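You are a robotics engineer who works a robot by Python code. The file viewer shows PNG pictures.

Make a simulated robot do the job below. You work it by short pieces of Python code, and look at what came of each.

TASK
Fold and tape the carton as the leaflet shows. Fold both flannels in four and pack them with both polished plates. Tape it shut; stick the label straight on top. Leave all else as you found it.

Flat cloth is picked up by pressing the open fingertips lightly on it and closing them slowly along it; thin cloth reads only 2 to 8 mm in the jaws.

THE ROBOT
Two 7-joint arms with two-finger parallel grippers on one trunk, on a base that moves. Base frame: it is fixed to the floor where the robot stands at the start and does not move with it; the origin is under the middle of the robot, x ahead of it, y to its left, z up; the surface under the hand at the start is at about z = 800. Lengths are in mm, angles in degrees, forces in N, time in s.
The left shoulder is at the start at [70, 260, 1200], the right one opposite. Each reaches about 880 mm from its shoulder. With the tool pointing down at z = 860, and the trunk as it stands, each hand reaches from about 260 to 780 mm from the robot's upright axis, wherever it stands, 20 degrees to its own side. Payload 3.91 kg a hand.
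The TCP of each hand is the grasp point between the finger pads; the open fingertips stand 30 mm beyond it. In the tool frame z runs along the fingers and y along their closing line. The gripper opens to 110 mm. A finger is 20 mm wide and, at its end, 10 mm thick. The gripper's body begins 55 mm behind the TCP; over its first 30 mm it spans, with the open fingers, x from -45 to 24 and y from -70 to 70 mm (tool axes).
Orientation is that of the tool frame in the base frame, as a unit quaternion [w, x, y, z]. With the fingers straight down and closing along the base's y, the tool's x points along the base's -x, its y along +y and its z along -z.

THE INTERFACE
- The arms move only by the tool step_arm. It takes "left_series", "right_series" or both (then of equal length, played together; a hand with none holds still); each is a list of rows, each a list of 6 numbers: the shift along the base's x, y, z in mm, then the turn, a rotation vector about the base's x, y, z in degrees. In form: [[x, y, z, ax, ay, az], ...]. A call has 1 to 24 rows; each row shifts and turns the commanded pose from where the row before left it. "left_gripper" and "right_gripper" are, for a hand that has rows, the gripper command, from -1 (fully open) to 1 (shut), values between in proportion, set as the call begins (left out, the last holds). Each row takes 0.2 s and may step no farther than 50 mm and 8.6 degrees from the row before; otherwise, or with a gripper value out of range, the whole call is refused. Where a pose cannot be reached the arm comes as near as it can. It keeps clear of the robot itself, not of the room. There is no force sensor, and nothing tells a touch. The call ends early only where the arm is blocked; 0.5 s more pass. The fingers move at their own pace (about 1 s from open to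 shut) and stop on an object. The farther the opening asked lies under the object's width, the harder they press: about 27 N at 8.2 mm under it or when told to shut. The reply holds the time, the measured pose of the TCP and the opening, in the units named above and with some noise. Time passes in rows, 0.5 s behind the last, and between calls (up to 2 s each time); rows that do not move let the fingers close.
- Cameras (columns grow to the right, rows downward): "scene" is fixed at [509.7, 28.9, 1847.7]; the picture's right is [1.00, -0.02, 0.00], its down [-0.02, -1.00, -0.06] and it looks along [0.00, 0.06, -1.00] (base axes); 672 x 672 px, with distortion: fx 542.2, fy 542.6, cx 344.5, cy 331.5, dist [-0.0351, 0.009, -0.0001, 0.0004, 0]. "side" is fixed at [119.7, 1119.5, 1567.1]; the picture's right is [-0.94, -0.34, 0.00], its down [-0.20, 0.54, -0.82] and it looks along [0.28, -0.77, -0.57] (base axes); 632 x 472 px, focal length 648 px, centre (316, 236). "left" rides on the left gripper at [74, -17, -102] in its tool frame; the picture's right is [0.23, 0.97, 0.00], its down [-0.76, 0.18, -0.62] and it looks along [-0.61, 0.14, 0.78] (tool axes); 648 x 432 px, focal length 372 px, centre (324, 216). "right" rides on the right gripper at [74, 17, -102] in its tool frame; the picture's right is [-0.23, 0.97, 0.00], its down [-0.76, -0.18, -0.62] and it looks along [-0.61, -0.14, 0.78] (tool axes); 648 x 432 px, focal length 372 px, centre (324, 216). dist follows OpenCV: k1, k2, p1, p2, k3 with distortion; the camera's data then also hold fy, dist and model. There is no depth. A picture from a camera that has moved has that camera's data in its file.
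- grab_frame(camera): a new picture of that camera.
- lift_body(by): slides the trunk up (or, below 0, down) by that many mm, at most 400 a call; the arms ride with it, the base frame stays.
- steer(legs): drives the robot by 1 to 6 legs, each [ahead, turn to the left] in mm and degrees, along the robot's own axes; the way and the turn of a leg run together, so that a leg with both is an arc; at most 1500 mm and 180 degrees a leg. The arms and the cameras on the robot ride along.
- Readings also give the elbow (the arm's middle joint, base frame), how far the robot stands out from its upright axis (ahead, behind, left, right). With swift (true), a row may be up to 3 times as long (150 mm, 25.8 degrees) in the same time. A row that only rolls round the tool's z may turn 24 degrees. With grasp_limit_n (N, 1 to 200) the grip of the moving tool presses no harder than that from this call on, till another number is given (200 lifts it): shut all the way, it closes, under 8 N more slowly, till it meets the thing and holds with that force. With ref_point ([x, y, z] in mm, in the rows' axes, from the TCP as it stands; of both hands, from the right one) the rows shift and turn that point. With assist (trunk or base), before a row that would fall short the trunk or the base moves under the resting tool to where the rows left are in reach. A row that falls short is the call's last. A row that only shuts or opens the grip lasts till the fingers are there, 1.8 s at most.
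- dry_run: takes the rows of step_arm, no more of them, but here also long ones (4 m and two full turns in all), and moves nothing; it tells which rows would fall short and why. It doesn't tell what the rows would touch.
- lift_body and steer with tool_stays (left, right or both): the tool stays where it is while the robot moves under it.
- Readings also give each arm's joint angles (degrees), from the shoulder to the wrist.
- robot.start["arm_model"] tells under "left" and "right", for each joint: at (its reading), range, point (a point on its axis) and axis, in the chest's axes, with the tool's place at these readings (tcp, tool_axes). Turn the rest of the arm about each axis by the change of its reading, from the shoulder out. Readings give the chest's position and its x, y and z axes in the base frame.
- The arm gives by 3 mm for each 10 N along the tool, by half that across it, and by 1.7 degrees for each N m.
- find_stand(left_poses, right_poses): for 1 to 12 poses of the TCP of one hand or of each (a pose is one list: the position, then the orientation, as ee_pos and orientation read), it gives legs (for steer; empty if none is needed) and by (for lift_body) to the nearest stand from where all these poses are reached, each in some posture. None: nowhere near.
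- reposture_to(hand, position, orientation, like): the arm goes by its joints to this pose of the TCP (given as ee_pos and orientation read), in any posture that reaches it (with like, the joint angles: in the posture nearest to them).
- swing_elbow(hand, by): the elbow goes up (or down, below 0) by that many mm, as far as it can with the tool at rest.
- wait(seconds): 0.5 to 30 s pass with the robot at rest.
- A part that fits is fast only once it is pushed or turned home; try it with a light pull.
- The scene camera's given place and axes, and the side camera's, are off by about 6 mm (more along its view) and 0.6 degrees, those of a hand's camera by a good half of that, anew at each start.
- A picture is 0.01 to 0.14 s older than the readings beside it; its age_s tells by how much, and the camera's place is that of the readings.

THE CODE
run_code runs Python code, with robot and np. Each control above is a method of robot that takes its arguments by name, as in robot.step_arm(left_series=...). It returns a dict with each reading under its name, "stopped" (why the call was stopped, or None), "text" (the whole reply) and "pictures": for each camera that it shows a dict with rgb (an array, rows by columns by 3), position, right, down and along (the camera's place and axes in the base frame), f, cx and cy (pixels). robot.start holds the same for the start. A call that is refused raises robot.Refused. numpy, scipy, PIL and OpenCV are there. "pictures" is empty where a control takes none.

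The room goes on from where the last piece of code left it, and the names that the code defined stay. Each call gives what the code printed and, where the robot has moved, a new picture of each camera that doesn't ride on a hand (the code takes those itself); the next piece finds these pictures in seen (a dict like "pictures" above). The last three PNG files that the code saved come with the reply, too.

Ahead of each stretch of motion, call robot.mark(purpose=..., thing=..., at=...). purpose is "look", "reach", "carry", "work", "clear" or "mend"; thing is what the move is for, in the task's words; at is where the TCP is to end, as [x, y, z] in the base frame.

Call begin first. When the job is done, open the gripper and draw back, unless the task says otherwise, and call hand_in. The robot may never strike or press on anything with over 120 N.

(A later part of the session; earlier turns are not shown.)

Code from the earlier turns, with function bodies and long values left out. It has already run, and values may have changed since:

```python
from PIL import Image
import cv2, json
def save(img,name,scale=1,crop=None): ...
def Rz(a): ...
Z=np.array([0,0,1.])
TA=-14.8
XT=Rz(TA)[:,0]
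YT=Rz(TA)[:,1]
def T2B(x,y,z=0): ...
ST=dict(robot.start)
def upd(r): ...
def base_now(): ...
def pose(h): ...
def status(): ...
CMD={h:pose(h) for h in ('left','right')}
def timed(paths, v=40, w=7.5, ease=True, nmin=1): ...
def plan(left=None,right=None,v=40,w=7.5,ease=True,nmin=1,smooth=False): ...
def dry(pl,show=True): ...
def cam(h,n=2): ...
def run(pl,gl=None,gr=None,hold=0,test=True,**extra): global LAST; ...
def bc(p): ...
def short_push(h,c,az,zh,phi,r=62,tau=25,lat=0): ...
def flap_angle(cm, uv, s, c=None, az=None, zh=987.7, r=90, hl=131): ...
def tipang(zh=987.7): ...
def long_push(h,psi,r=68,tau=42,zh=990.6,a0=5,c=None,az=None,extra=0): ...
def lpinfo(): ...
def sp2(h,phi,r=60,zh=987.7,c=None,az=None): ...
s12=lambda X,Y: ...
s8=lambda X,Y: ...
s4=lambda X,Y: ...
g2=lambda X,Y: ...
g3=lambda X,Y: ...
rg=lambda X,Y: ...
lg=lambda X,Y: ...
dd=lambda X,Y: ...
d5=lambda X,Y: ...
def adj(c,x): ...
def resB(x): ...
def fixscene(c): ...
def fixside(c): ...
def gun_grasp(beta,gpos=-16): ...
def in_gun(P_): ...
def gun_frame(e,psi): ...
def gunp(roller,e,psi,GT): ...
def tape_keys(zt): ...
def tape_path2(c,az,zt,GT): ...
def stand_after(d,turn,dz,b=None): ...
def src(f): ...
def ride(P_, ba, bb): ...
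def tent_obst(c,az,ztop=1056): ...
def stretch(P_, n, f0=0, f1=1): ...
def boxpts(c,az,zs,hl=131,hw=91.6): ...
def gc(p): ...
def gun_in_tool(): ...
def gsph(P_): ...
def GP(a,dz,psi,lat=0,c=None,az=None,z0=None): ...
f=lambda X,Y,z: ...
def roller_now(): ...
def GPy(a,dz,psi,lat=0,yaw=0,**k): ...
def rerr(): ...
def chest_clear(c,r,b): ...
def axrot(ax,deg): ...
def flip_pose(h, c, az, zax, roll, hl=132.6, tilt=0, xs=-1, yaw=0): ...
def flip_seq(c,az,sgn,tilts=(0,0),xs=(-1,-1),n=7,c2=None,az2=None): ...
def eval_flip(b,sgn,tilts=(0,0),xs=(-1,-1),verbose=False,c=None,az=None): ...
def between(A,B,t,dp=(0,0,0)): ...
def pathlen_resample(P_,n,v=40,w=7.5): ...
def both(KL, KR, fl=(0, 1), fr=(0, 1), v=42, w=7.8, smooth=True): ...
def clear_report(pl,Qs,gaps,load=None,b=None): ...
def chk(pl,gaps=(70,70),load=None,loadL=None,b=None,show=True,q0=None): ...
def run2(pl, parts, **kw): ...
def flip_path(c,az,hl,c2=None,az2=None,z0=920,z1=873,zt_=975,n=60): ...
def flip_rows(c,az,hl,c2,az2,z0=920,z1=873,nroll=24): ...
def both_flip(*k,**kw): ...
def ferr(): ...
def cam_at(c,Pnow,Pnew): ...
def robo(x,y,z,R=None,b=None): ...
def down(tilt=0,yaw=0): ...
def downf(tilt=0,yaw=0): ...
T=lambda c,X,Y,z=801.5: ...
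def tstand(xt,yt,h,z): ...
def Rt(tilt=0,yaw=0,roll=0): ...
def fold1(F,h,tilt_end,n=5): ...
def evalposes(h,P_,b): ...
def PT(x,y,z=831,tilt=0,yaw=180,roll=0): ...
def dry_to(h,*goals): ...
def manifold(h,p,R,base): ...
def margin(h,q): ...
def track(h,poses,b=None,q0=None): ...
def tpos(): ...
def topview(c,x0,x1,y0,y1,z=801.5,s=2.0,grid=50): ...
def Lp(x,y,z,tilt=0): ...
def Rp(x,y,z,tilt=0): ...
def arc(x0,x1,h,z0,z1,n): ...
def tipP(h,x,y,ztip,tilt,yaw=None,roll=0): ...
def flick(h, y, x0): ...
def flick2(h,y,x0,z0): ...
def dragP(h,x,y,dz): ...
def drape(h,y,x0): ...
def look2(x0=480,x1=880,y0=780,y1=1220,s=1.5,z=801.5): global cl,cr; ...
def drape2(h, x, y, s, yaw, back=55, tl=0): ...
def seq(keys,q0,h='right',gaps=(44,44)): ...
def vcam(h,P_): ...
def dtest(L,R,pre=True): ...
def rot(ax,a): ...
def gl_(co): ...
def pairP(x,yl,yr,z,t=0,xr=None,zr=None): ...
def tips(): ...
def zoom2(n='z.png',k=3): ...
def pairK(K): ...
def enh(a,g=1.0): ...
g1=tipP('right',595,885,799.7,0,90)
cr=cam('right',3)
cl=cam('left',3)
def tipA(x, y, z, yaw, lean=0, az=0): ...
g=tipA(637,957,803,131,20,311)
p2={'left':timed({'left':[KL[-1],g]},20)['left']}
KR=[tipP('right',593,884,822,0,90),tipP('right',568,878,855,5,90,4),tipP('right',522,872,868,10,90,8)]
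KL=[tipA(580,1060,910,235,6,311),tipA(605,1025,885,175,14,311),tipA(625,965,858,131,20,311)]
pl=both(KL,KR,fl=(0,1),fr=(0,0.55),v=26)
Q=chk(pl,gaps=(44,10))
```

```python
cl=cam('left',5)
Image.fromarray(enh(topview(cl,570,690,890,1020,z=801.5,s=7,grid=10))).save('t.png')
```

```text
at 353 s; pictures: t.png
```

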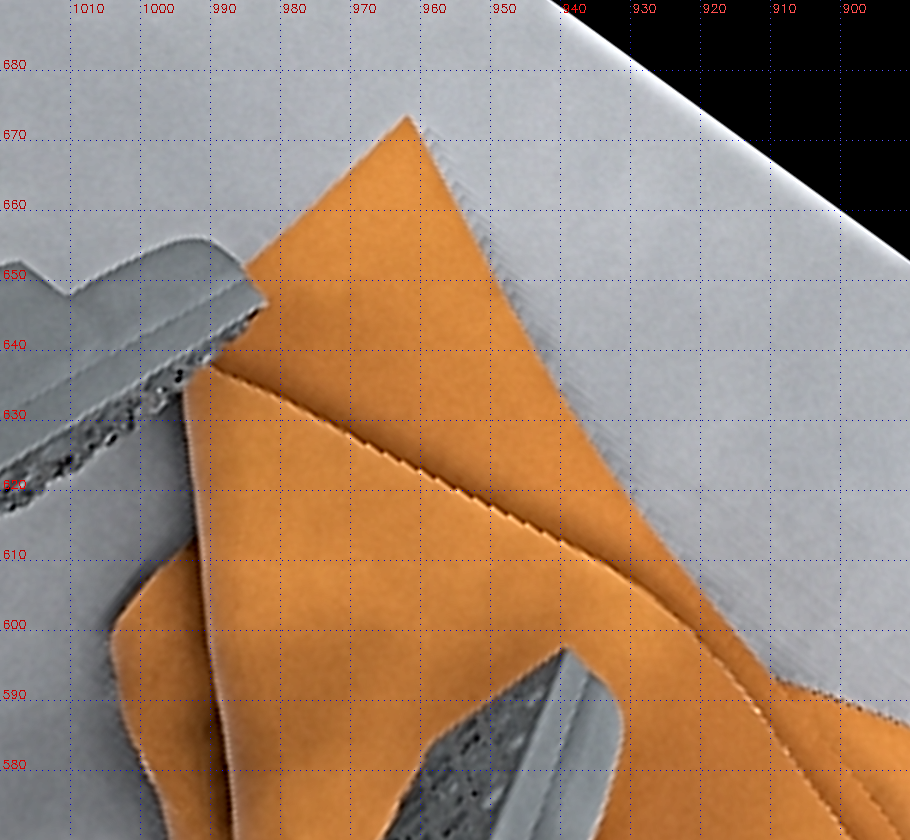

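```python
g=tipA(647,947,803.0,121,20,301)
pl=plan(left=[tipA(643,950,828,123,20,303),tipA(647,947,812,121,20,301),g],v=14); chk(pl,gaps=(40,10))
robot.mark(purpose='reach',thing='orange flannel',at=g[0].round().tolist())
if run(pl,gl=40,grasp_limit_n=14):
    print(tips()); c0=cam('left',2); save(c0,'b.png',3,(180,20,480,260))
```

```text
n 6 {'pair': (40, 0), 'Ltable': (-1, 5)} {'left': (18, [64, -5, -128, 51, -27, -3, -85])}
err {'left': ([-0.3, -0.8, 2.2], 0.5, 40.3)}
left joints allow a turn about the tool's z of: [100.0, -270.0]
[[646.7, 946.1, 805.2], [521.9, 872.8, 869.2]]
at 355 s; pictures: scene, side, b.png
```

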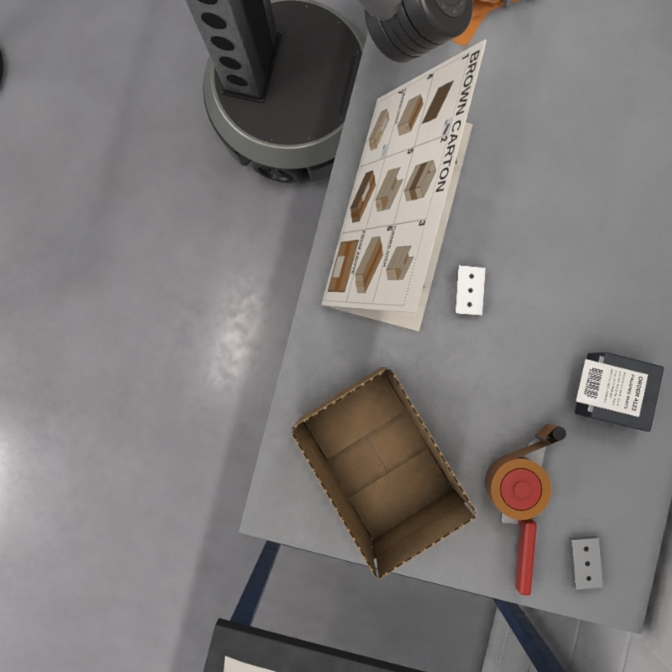

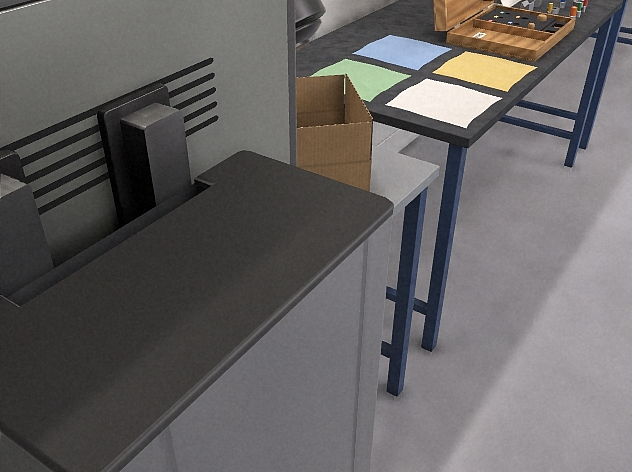

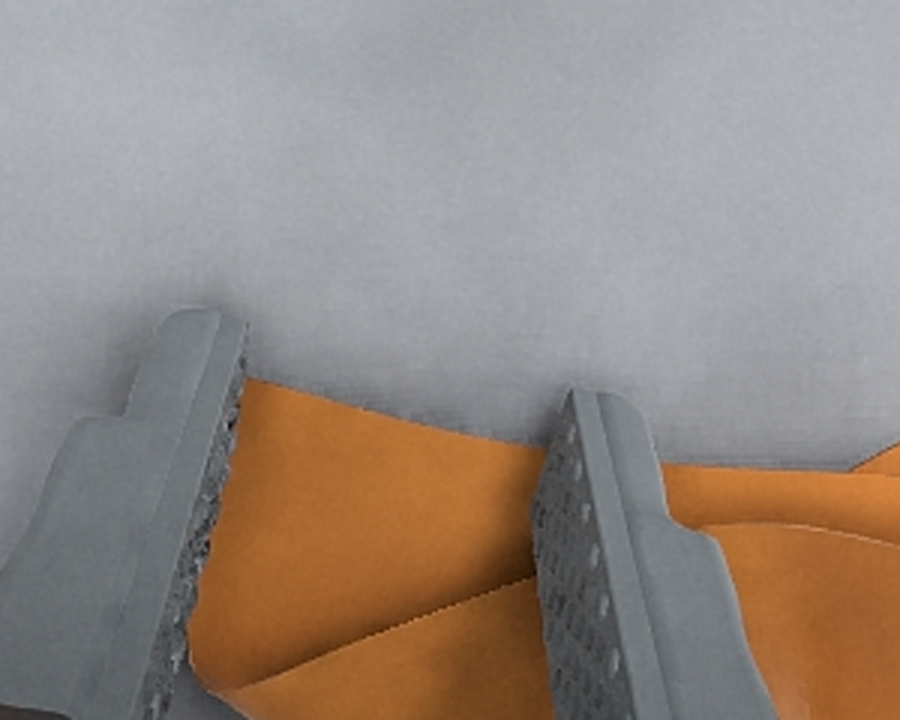

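```python
run({'left':[CMD['left']]},gl=0,test=False,grasp_limit_n=7)
cl=cam('left',3); save(cl,'b.png',3,(180,20,480,260)); status()
```

```text
err {'left': ([0.5, -0.3, 2.3], 0.2, 2.9)}
left joints allow a turn about the tool's z of: [100.0, -270.0]
left [865.1 759.9 833.5] z [0.09, -0.33, -0.94] x [0.26, -0.9, 0.34] gap 2.9 q [62, -4, -122, 51, -30, -5, -90]
right [721.6 707.4 898.3] z [0.2, 0.09, -0.98] x [-0.24, -0.96, -0.13] gap 9.9 q [54, 24, -96, 100, -61, -42, 65]
base [350.7, 915.0, -14.3, 1423.3] t 357.4
at 357 s; pictures: scene, side, b.png
```

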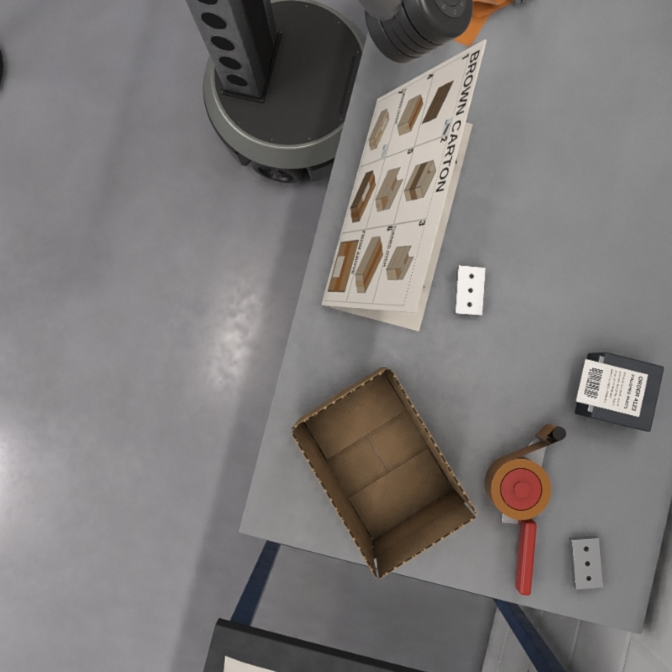

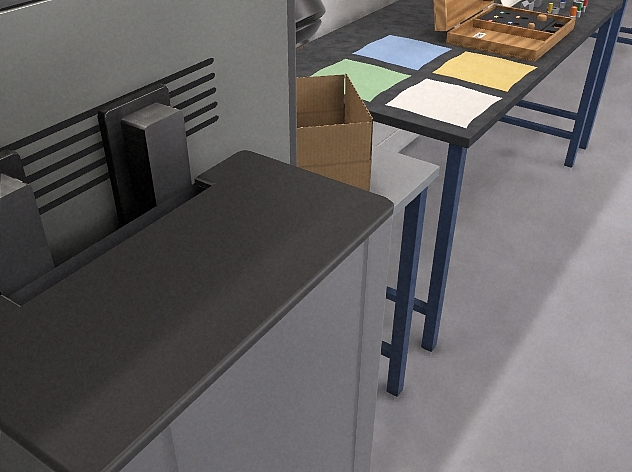

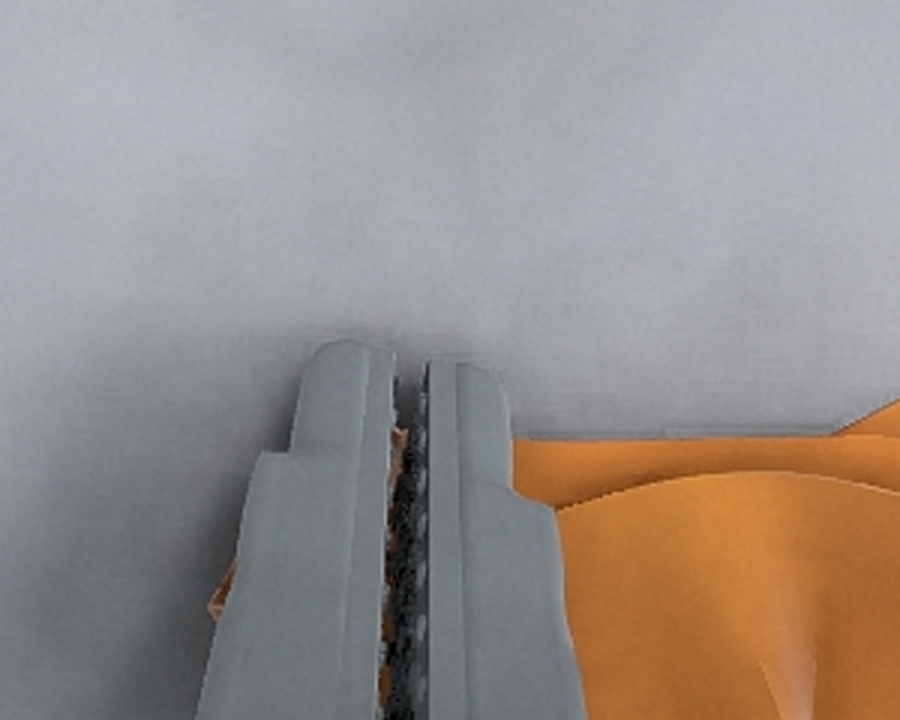

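```python
for x,z,t in [(420,1075,0),(420,1075,10),(440,1075,0),(440,1075,10),(440,1075,20),(470,1075,10),(420,1075,-10)]:
    out=[]
    for h,y in (('left',1106),('right',868)):
        q,E=manifold(h,*tipP(h,x,y,z,t),base_now()); ok=q[:,2]<-70 if len(q) else []
        m=margin(h,q[ok]) if len(q) and ok.any() else None
        out.append(None if m is None else (round(m.max()),q[ok][m.argmax()].round().astype(int).tolist()))
    print(x,z,t,out)
KL=[tipA(645,950,830,125,18,301),tipA(615,1000,900,165,10,301),tipA(560,1060,985,215,5,340),tipP('left',500,1098,1055,6,255),tipP('left',445,1106,1078,10,270)]
KR=[tipP('right',520,870,900,10,90,6),tipP('right',500,868,985,10,90,3),tipP('right',475,868,1055,10,90,0),tipP('right',445,868,1078,10,90,0)]
pl=both(KL,KR,v=30,fr=(0.1,1)); Q=chk(pl,gaps=(3,10)); dry(pl)
print([round(np.linalg.norm((a[0]+30*a[1][:,2])-(c[0]+30*c[1][:,2]))) for a,c in zip(pl['left'],pl['right'])])
```

```text
420 1075 0 [(5, [114, -1, -138, 139, -39, -15, 122]), (6, [104, 4, -122, 138, -58, -12, 127])]
420 1075 10 [None, (1, [115, -15, -139, 143, -42, -28, 139])]
440 1075 0 [(1, [88, 16, -102, 137, -83, -10, 120]), (9, [107, 5, -125, 135, -54, -10, 121])]
440 1075 10 [(2, [108, -1, -131, 142, -55, -26, 132]), (4, [117, -13, -142, 140, -37, -25, 133])]
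440 1075 20 [None, None]
470 1075 10 [(7, [102, 8, -122, 137, -66, -21, 124]), (8, [107, 1, -127, 136, -57, -20, 127])]
420 1075 -10 [None, None]
n 21 {'pair': (40, 2), 'Ltable': (10, 0)} {'left': (0, [92, 9, -109, 143, -84, -21, 134]), 'right': (0, [93, 5, -109, 141, -83, -20, 137])}
every row is in reach
[155, 150, 150, 152, 156, 161, 166, 172, 178, 184, 190, 197, 203, 209, 215, 221, 227, 231, 236, 238, 238]
at 357 s; pictures: scene, side
```

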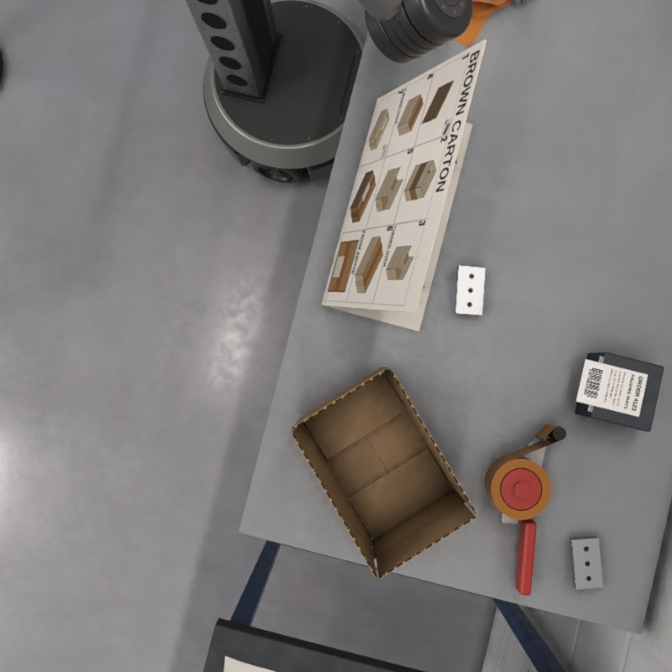

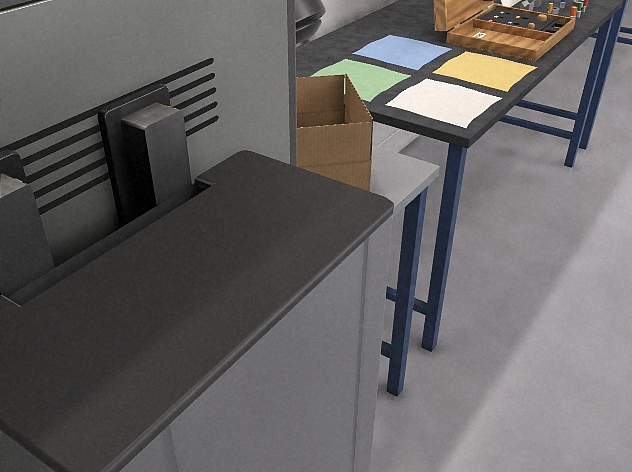

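```python
KL=[tipA(645,950,830,125,18,301),tipA(620,1000,900,165,10,301),tipA(585,1060,985,215,5,340),tipP('left',562,1095,1040,5,255),tipP('left',552,1104,1062,6,270)]
KR=[tipP('right',524,870,900,10,90,6),tipP('right',535,868,985,8,90,3),tipP('right',546,868,1040,6,90,0),tipP('right',552,868,1062,6,90,0)]
pl=both(KL,KR,v=30,fr=(0.1,1)); Q=chk(pl,gaps=(3,10))
robot.mark(purpose='mend',thing='orange flannel',at=KL[-1][0].round().tolist())
run(pl,gl=0,gr=0,grasp_limit_n=14); look2(400,720,780,1200,s=1.5); status()
```

```text
n 21 {'pair': (40, 2), 'Ltable': (10, 0)} {'left': (0, [85, 19, -98, 116, -84, -14, 96]), 'right': (0, [86, 17, -99, 115, -83, -14, 99])}
err {'left': ([-0.2, -1.1, 1.0], 0.2, 2.3), 'right': ([0.6, -0.2, -0.1], 0.2, 9.9)}
left joints allow a turn about the tool's z of: [270.0, -70.0]
right joints allow a turn about the tool's z of: [70.0, -280.0]
left [ 812.5  926.1 1092.8] z [0.1, -0.03, -0.99] x [0.26, 0.97, -0.0] gap 2.3 q [96, 16, -114, 117, -68, -11, 98]
right [ 753.   698.8 1091.7] z [0.1, -0.03, -0.99] x [-0.26, -0.97, 0.0] gap 9.9 q [96, 14, -114, 116, -68, -10, 101]
base [351.3, 914.6, -14.3, 1426.4] t 362.1
at 362 s; pictures: scene, side, t.png, h.png
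```

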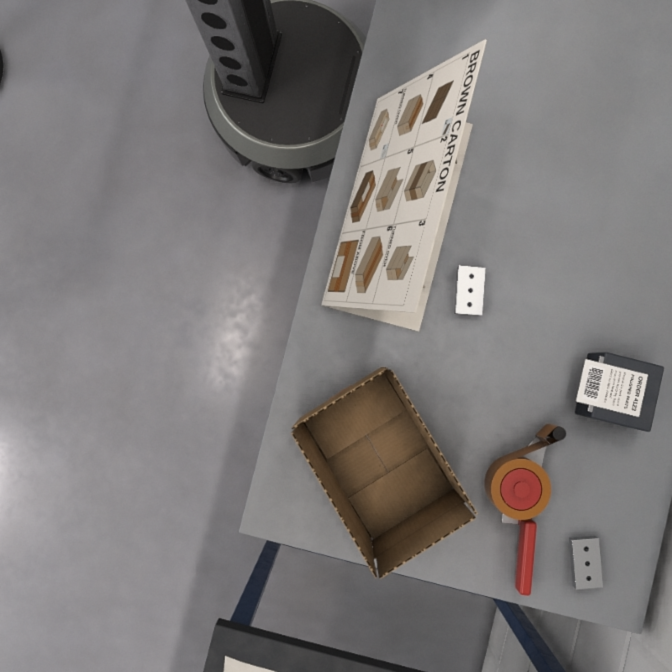

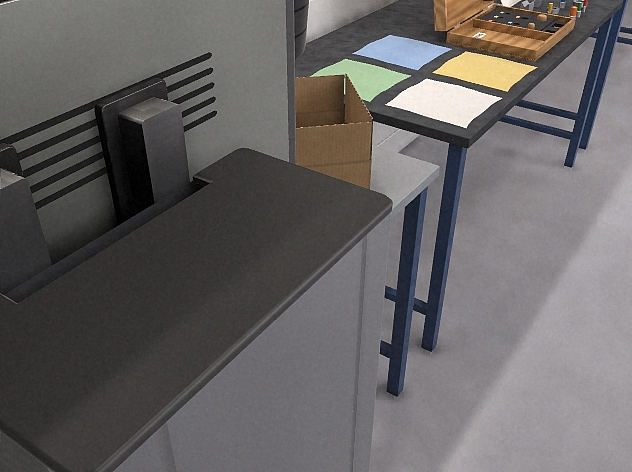

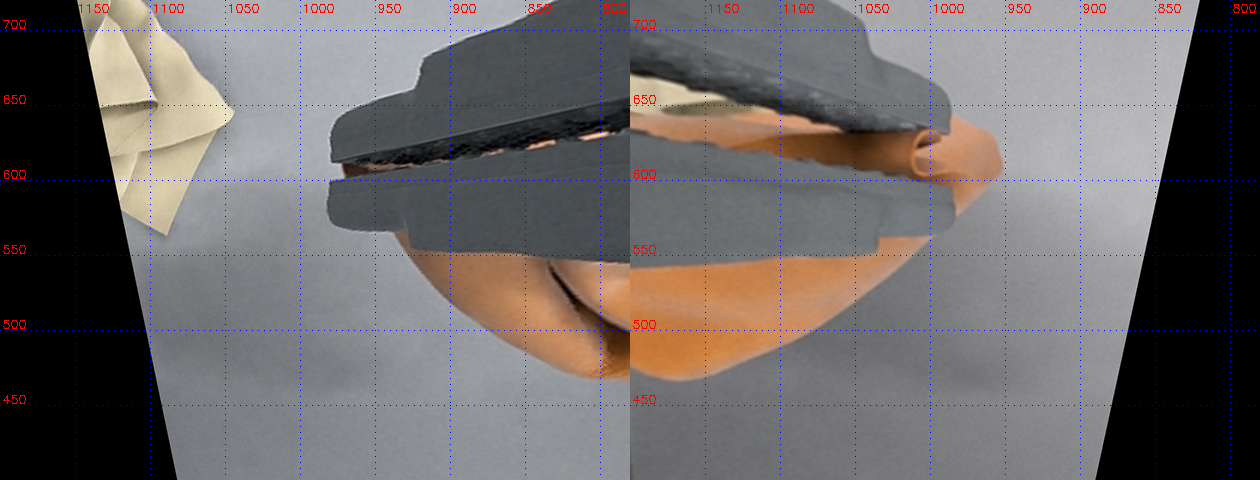

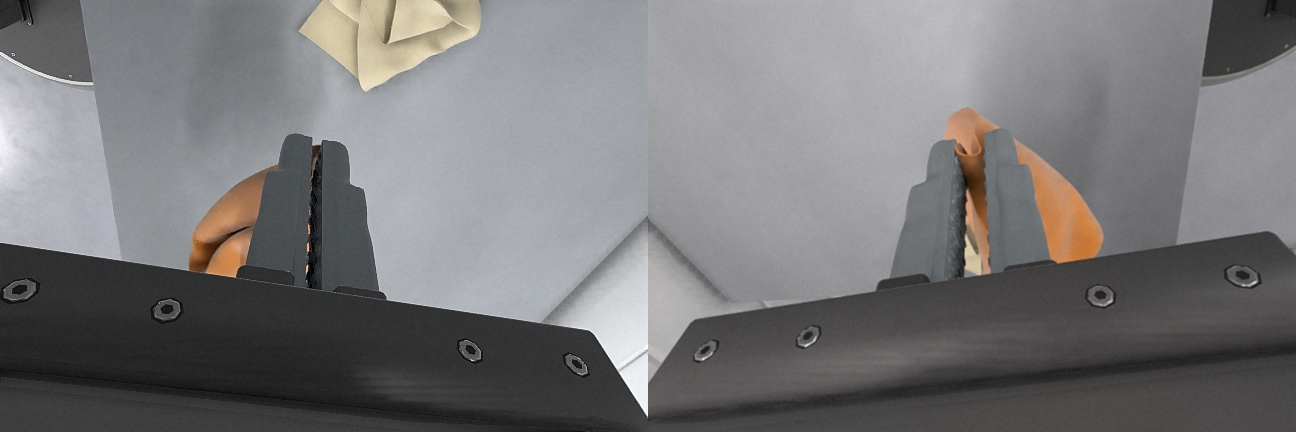

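```python
pl=plan(left=tipP('left',552,1104,1062,6,270,-24),right=tipP('right',552,868,1062,6,90,24)); chk(pl,gaps=(3,10))
robot.mark(purpose='look',thing='orange flannel',at=pl['left'][-1][0].round().tolist())
run(pl); cl=cam('left',4); cr=cam('right',4)
Image.fromarray(enh(cv2.resize(cl['rgb'][0:300,130:480],None,fx=3.2,fy=3.2,interpolation=cv2.INTER_CUBIC))).save('a.png')
Image.fromarray(enh(cv2.resize(cr['rgb'][0:300,170:520],None,fx=3.2,fy=3.2,interpolation=cv2.INTER_CUBIC))).save('b.png')
```

```text
n 5 {} {'left': (18, [87, 38, -109, 120, -48, -13, 74]), 'right': (18, [87, 35, -109, 121, -48, -14, 78])}
err {'left': ([-0.3, -0.6, 1.0], 0.4, 2.3), 'right': ([0.6, 1.1, 0.3], 0.3, 9.9)}
left joints allow a turn about the tool's z of: [250.0, -100.0]
right joints allow a turn about the tool's z of: [90.0, -250.0]
at 364 s; pictures: scene, side, a.png, b.png
```

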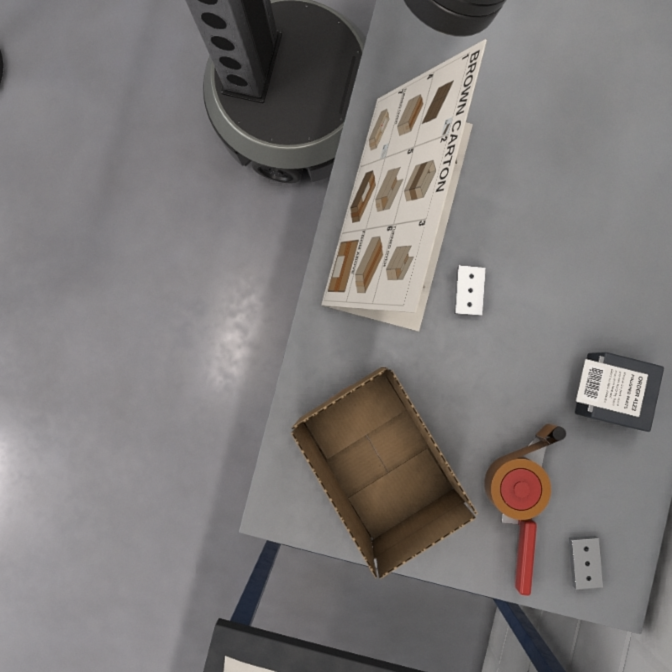

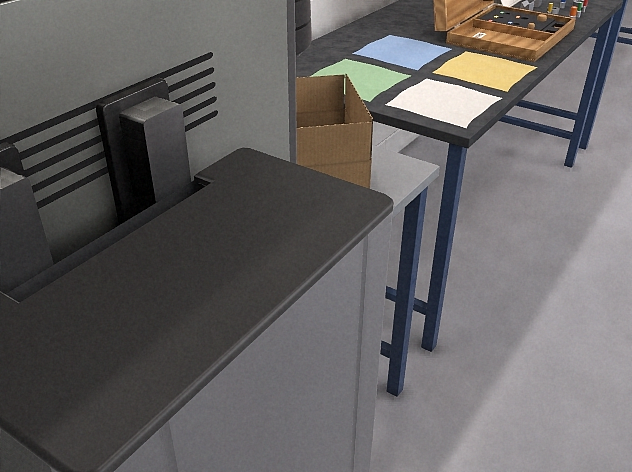

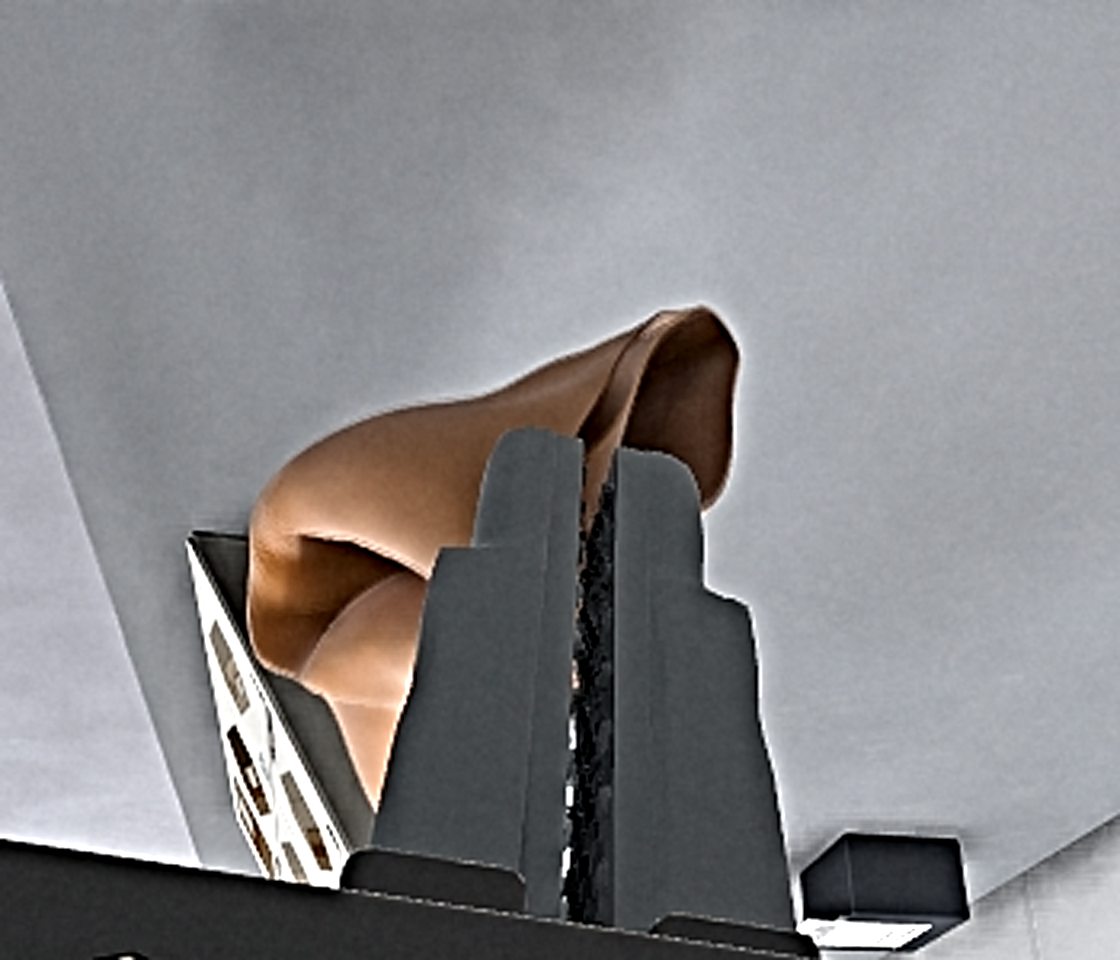

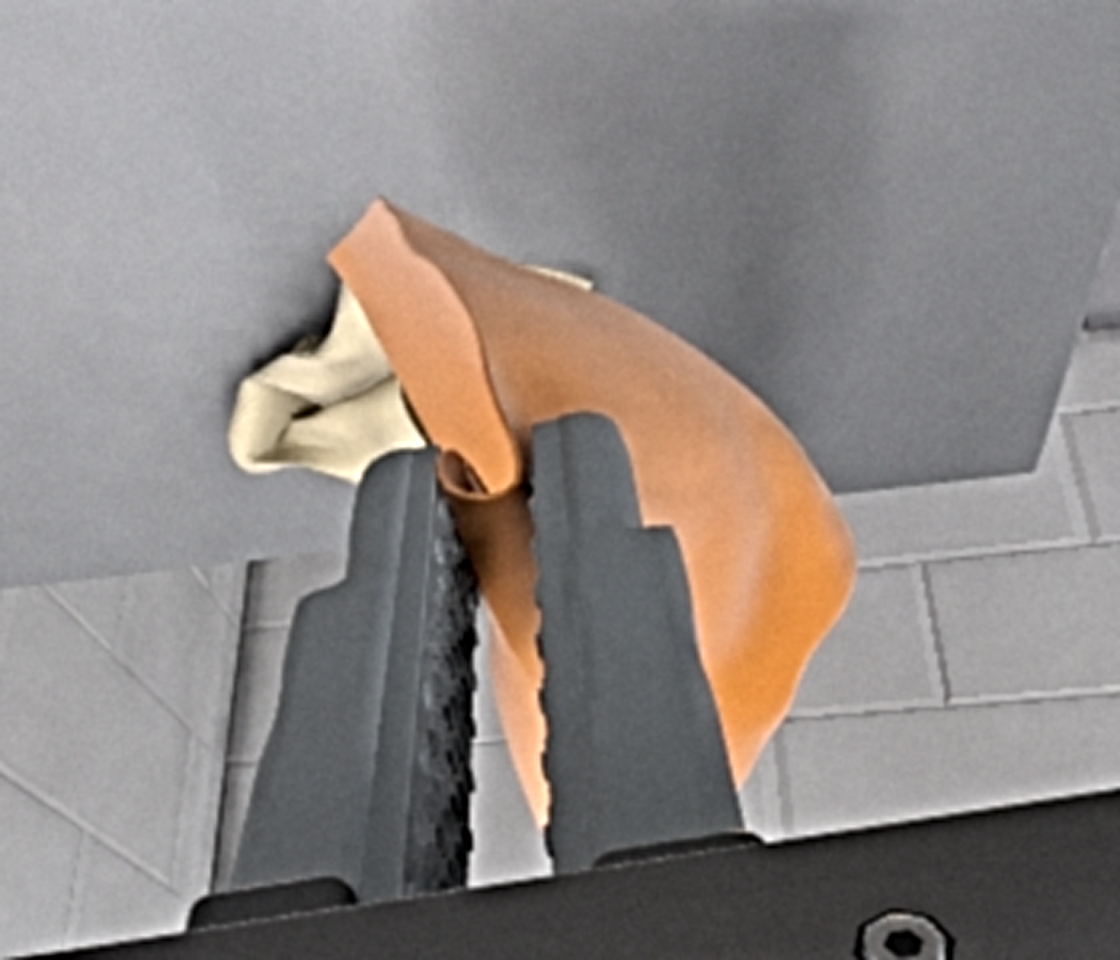

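```python
def shake(D,**kw):
    rows=[(XT*d[0]+YT*d[1]+Z*d[2]).tolist()+[0,0,0] for d in D]
    r=robot.dry_run(left_series=rows,right_series=rows); print(r['text'][:120])
    if 'every row' in r['text']:
        r=upd(robot.step_arm(left_series=rows,right_series=rows,swift=True,**kw))
        for h in CMD: CMD[h]=(CMD[h][0]+np.sum(rows,0)[:3],CMD[h][1])
        print({h:(np.round(pose(h)[0]-CMD[h][0],1).tolist(),ST[h+'_finger_gap']) for h in CMD},ST['t'])
robot.mark(purpose='mend',thing='orange flannel',at=CMD['left'][0].round().tolist())
shake([(60,0,30),(-80,0,-90),(80,0,90),(-80,0,-90),(80,0,90),(-60,0,-30),(0,0,0),(0,0,0)])
def zoom3():
    global cl,cr
    cl=cam('left',3); cr=cam('right',3)
    Image.fromarray(np.hstack([enh(cv2.resize(c['rgb'][0:300,x0:x0+350],None,fx=2,fy=2,interpolation=cv2.INTER_CUBIC),0.6) for c,x0 in ((cl,130),(cr,170))])).save('z.png')
zoom3()
```

```text
every row is in reach
{'left': ([-0.9, -0.1, 1.2], 2.3), 'right': ([0.1, 0.6, 0.9], 8.6)} 366.6
at 367 s; pictures: scene, side, z.png
```

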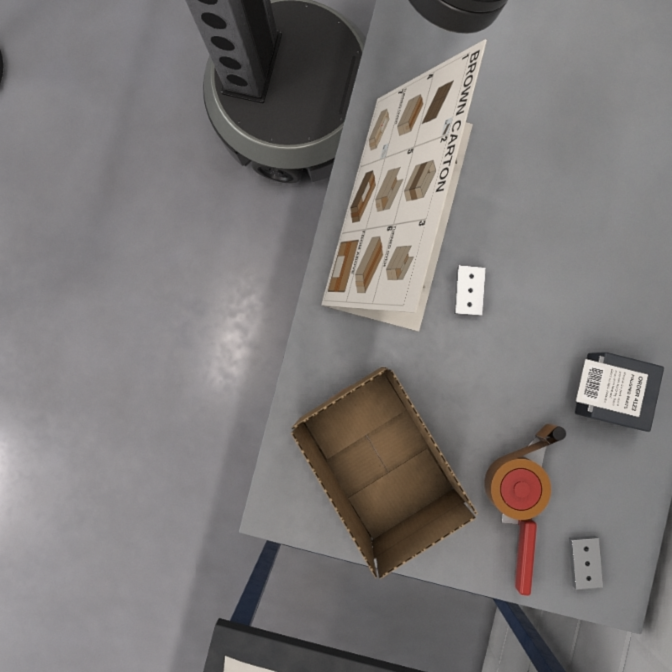

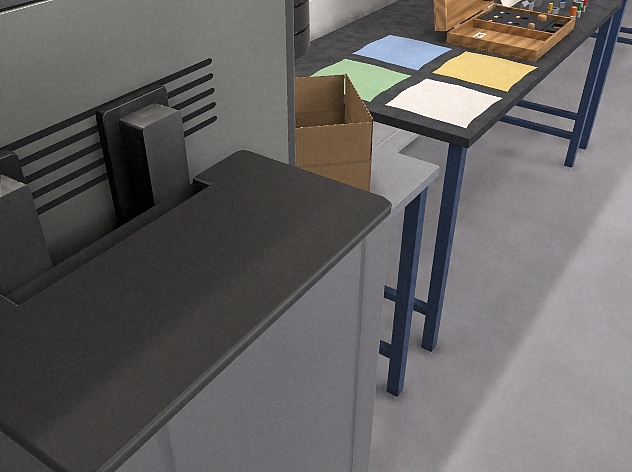

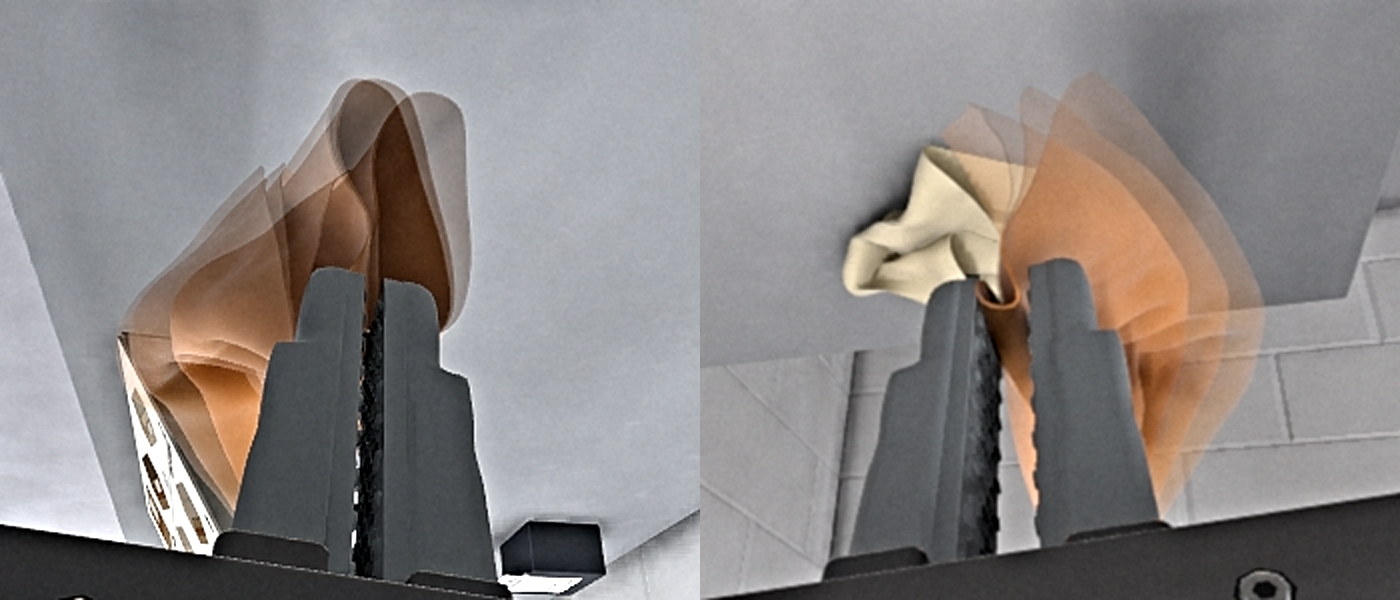

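```python
cl=cam('left',1); cr=cam('right',1)
Image.fromarray(enh(cv2.resize(cl['rgb'][0:300,130:480],None,fx=3.2,fy=3.2,interpolation=cv2.INTER_CUBIC))).save('a.png')
Image.fromarray(enh(cv2.resize(cr['rgb'][0:300,170:520],None,fx=3.2,fy=3.2,interpolation=cv2.INTER_CUBIC))).save('b.png')
```

```text
at 369 s; pictures: a.png, b.png
```

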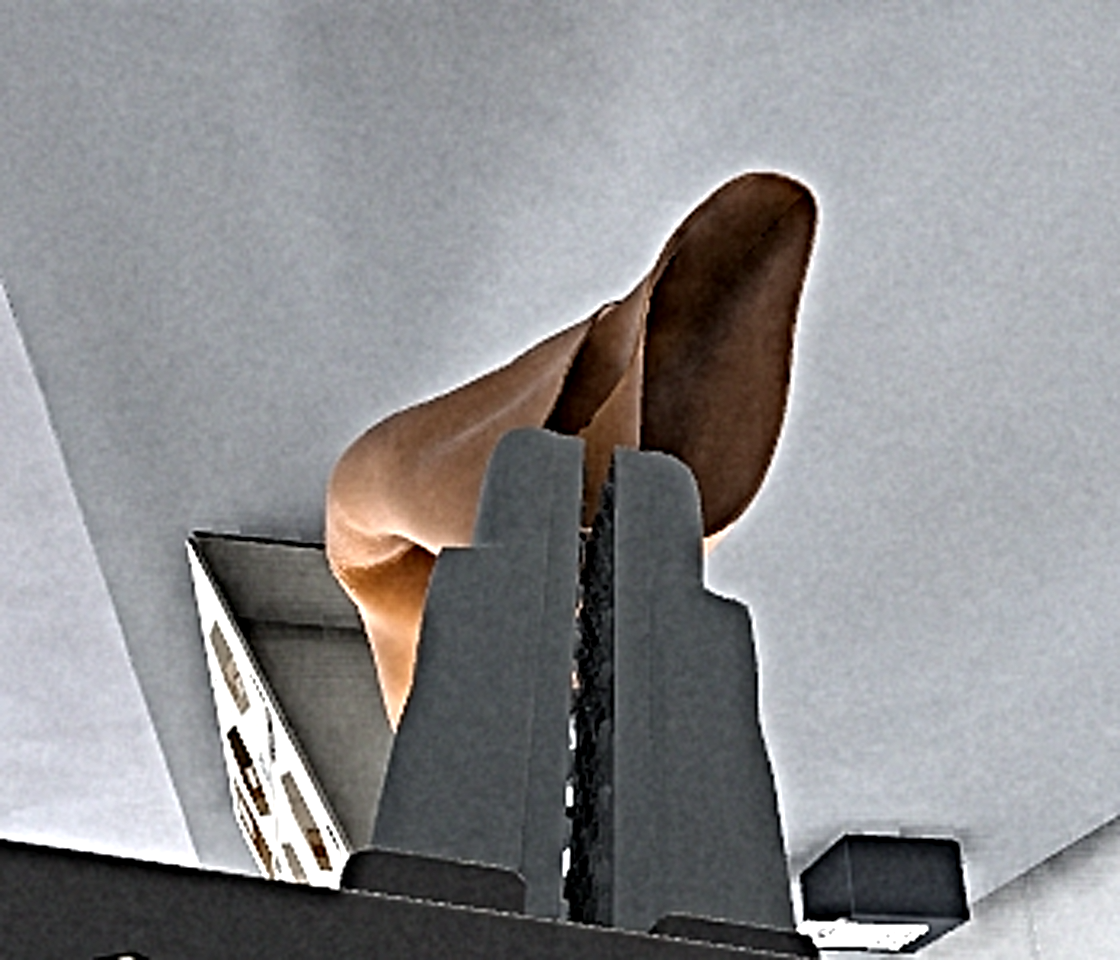

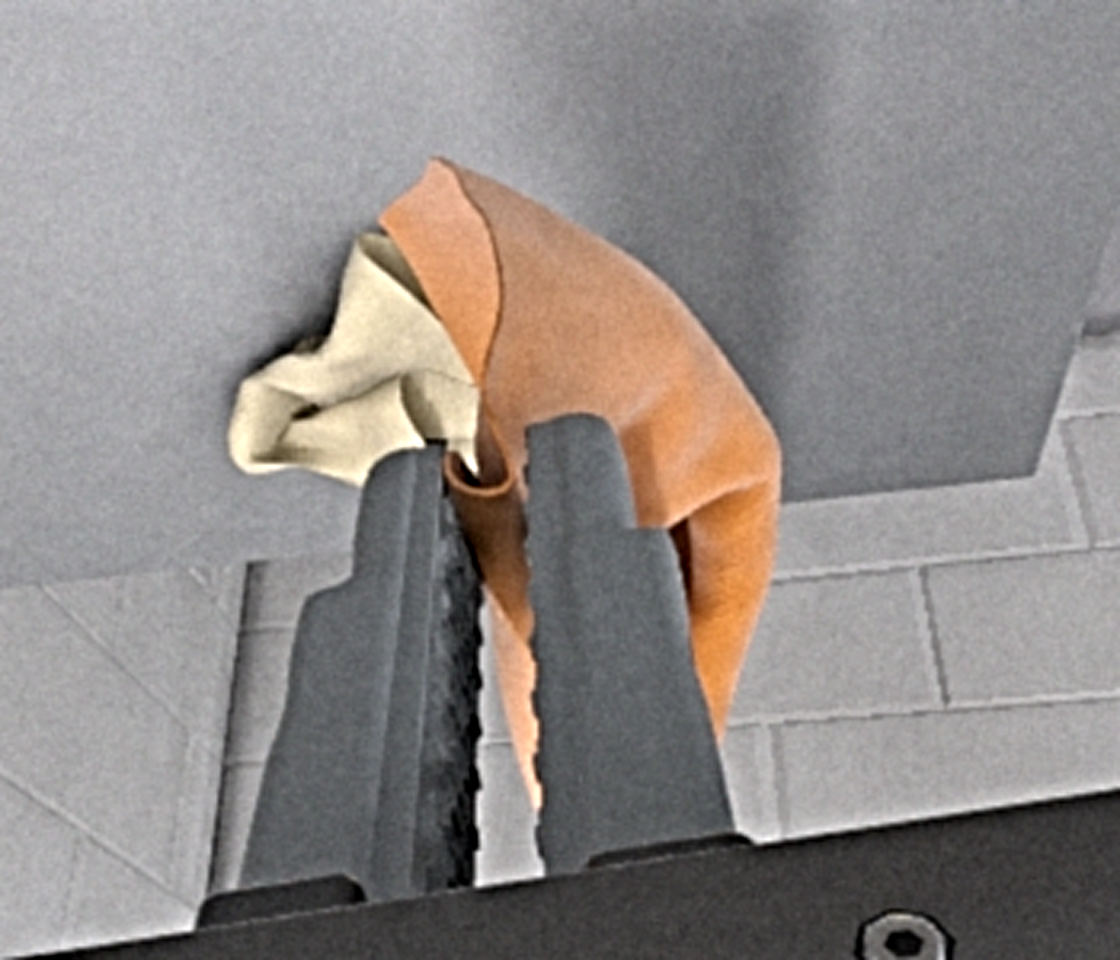

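```python
K=[(590,1040,8,14),(612,1012,10,6),(590,975,12,2),(545,930,16,0),(500,885,21,0),(460,845,26,0),(436,822,30,0),(426,813,31,0)]
KL=[tipP('left',x,1106,z,t,270,-r) for x,z,t,r in K]; KR=[tipP('right',x,866,z,t,90,r) for x,z,t,r in K]
pl=plan(left=KL,right=KR,v=22,smooth=True); chk(pl,gaps=(3,10))
robot.mark(purpose='work',thing='orange flannel',at=KL[-1][0].round().tolist())
run(pl); look2(380,720,780,1200,s=1.6)
```

```text
n 18 {'Ltable': (4, 17), 'Rtable': (2, 17)} {'left': (14, [53, 7, -133, 104, -58, -77, 101]), 'right': (14, [52, 3, -131, 101, -70, -75, 112])}
err {'left': ([-0.6, -1.0, 1.8], 0.3, 2.3), 'right': ([0.5, 0.2, 0.5], 0.2, 8.6)}
left joints allow a turn about the tool's z of: [300.0, -280.0]
right joints allow a turn about the tool's z of: [280.0, -300.0]
at 373 s; pictures: scene, side, t.png, h.png
```

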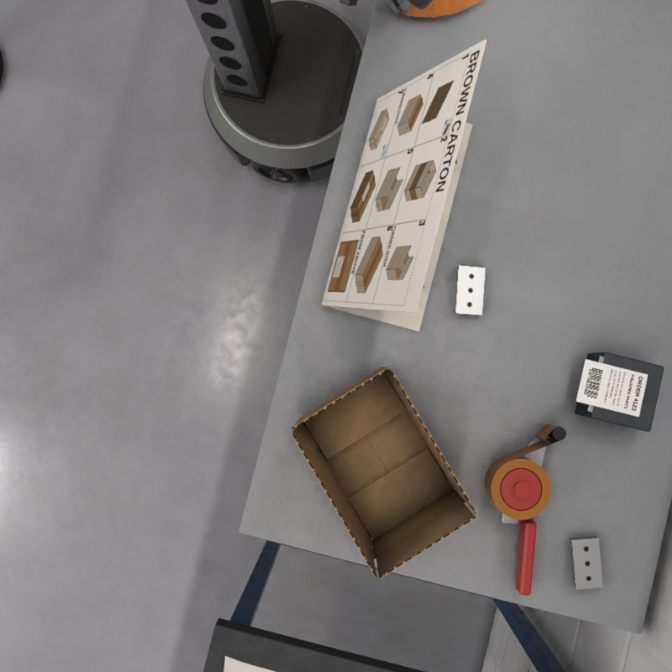

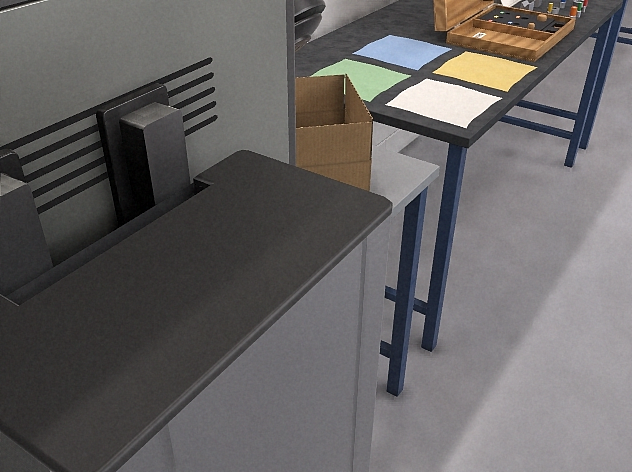

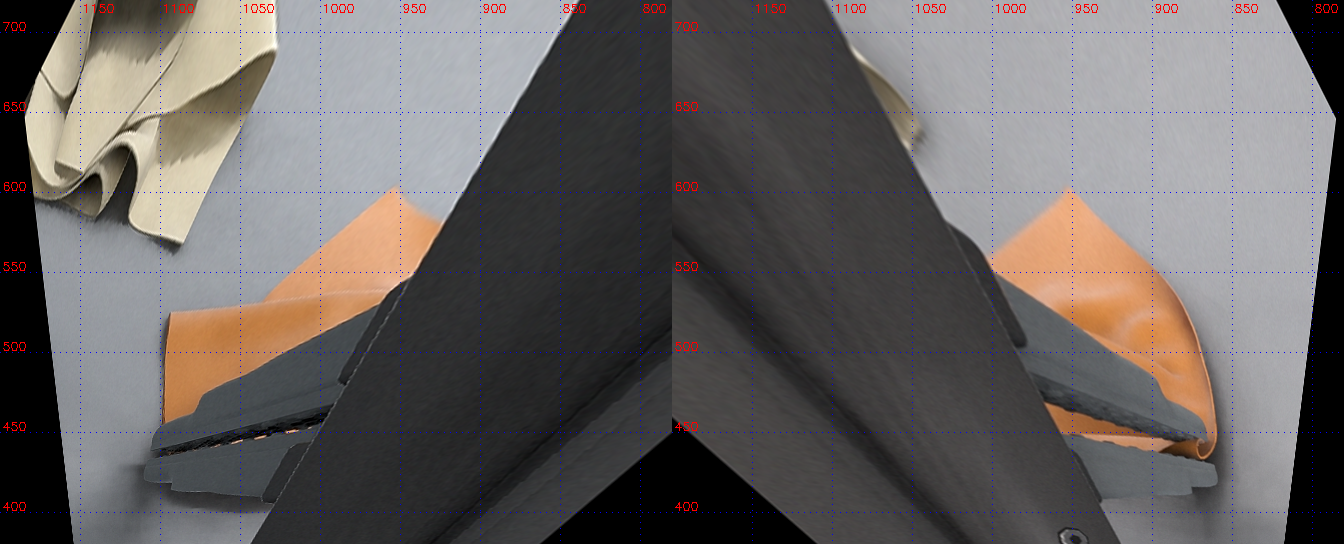

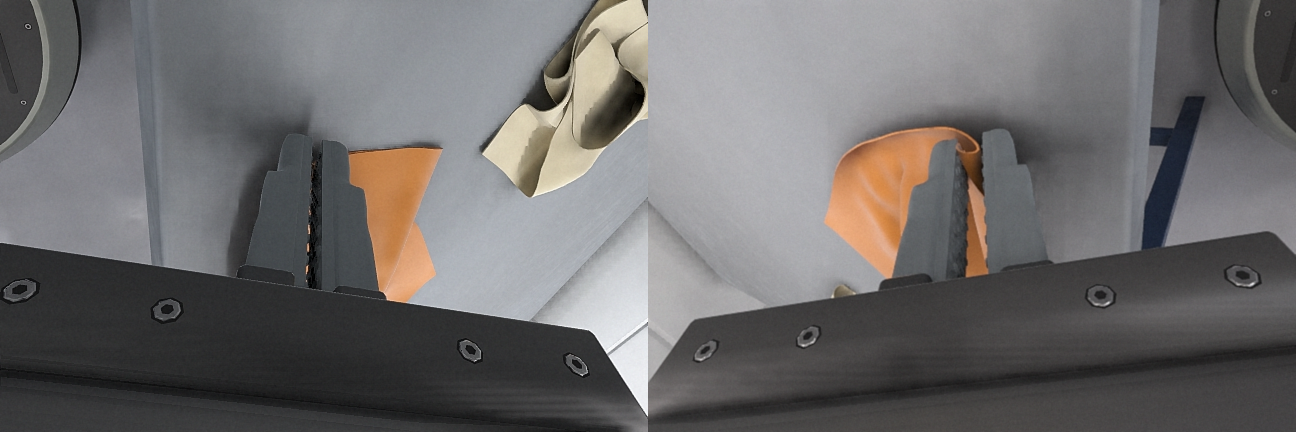

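```python
KL=[tipP('left',420,1106,816,31,270),tipP('left',406,1106,828,29,270),tipP('left',420,1095,870,20,265),tipP('left',500,1040,885,8,245),tipP('left',568,975,850,0,229)]
pl=both(KL,None,v=32); pl={'left':[CMD['left']]*2+pl['left']}; chk(pl,gaps=(24,10))
robot.mark(purpose='mend',thing='orange flannel',at=KL[-1][0].round().tolist())
run2(pl,[(6,20,None),(None,44,None)]); look2(380,720,780,1200,s=1.6)
Image.fromarray(enh(topview(cl,510,630,890,1040,z=801.5,s=6,grid=10))).save('a.png')
```

```text
n 13 {'Ltable': (-1, 1), 'Rtable': (3, 0)} {'left': (0, [23, -12, -23, 65, -55, -92, -51])}
err {'left': ([0.1, 0.3, -0.2], 0.2, 20.1)}
left joints allow a turn about the tool's z of: [170.0, -250.0]
err {'left': ([-15.0, 24.4, 16.9], 5.1, 44.3)}
left hand out of reach, approached as far as the arm can: row 6 (row 6: the arm would meet the robot's body; short by 20.0 mm and 3.0 degrees)
left joints allow a turn about the tool's z of: [0.0, -110.0]
at 379 s; pictures: scene, side, t.png, h.png, a.png
```

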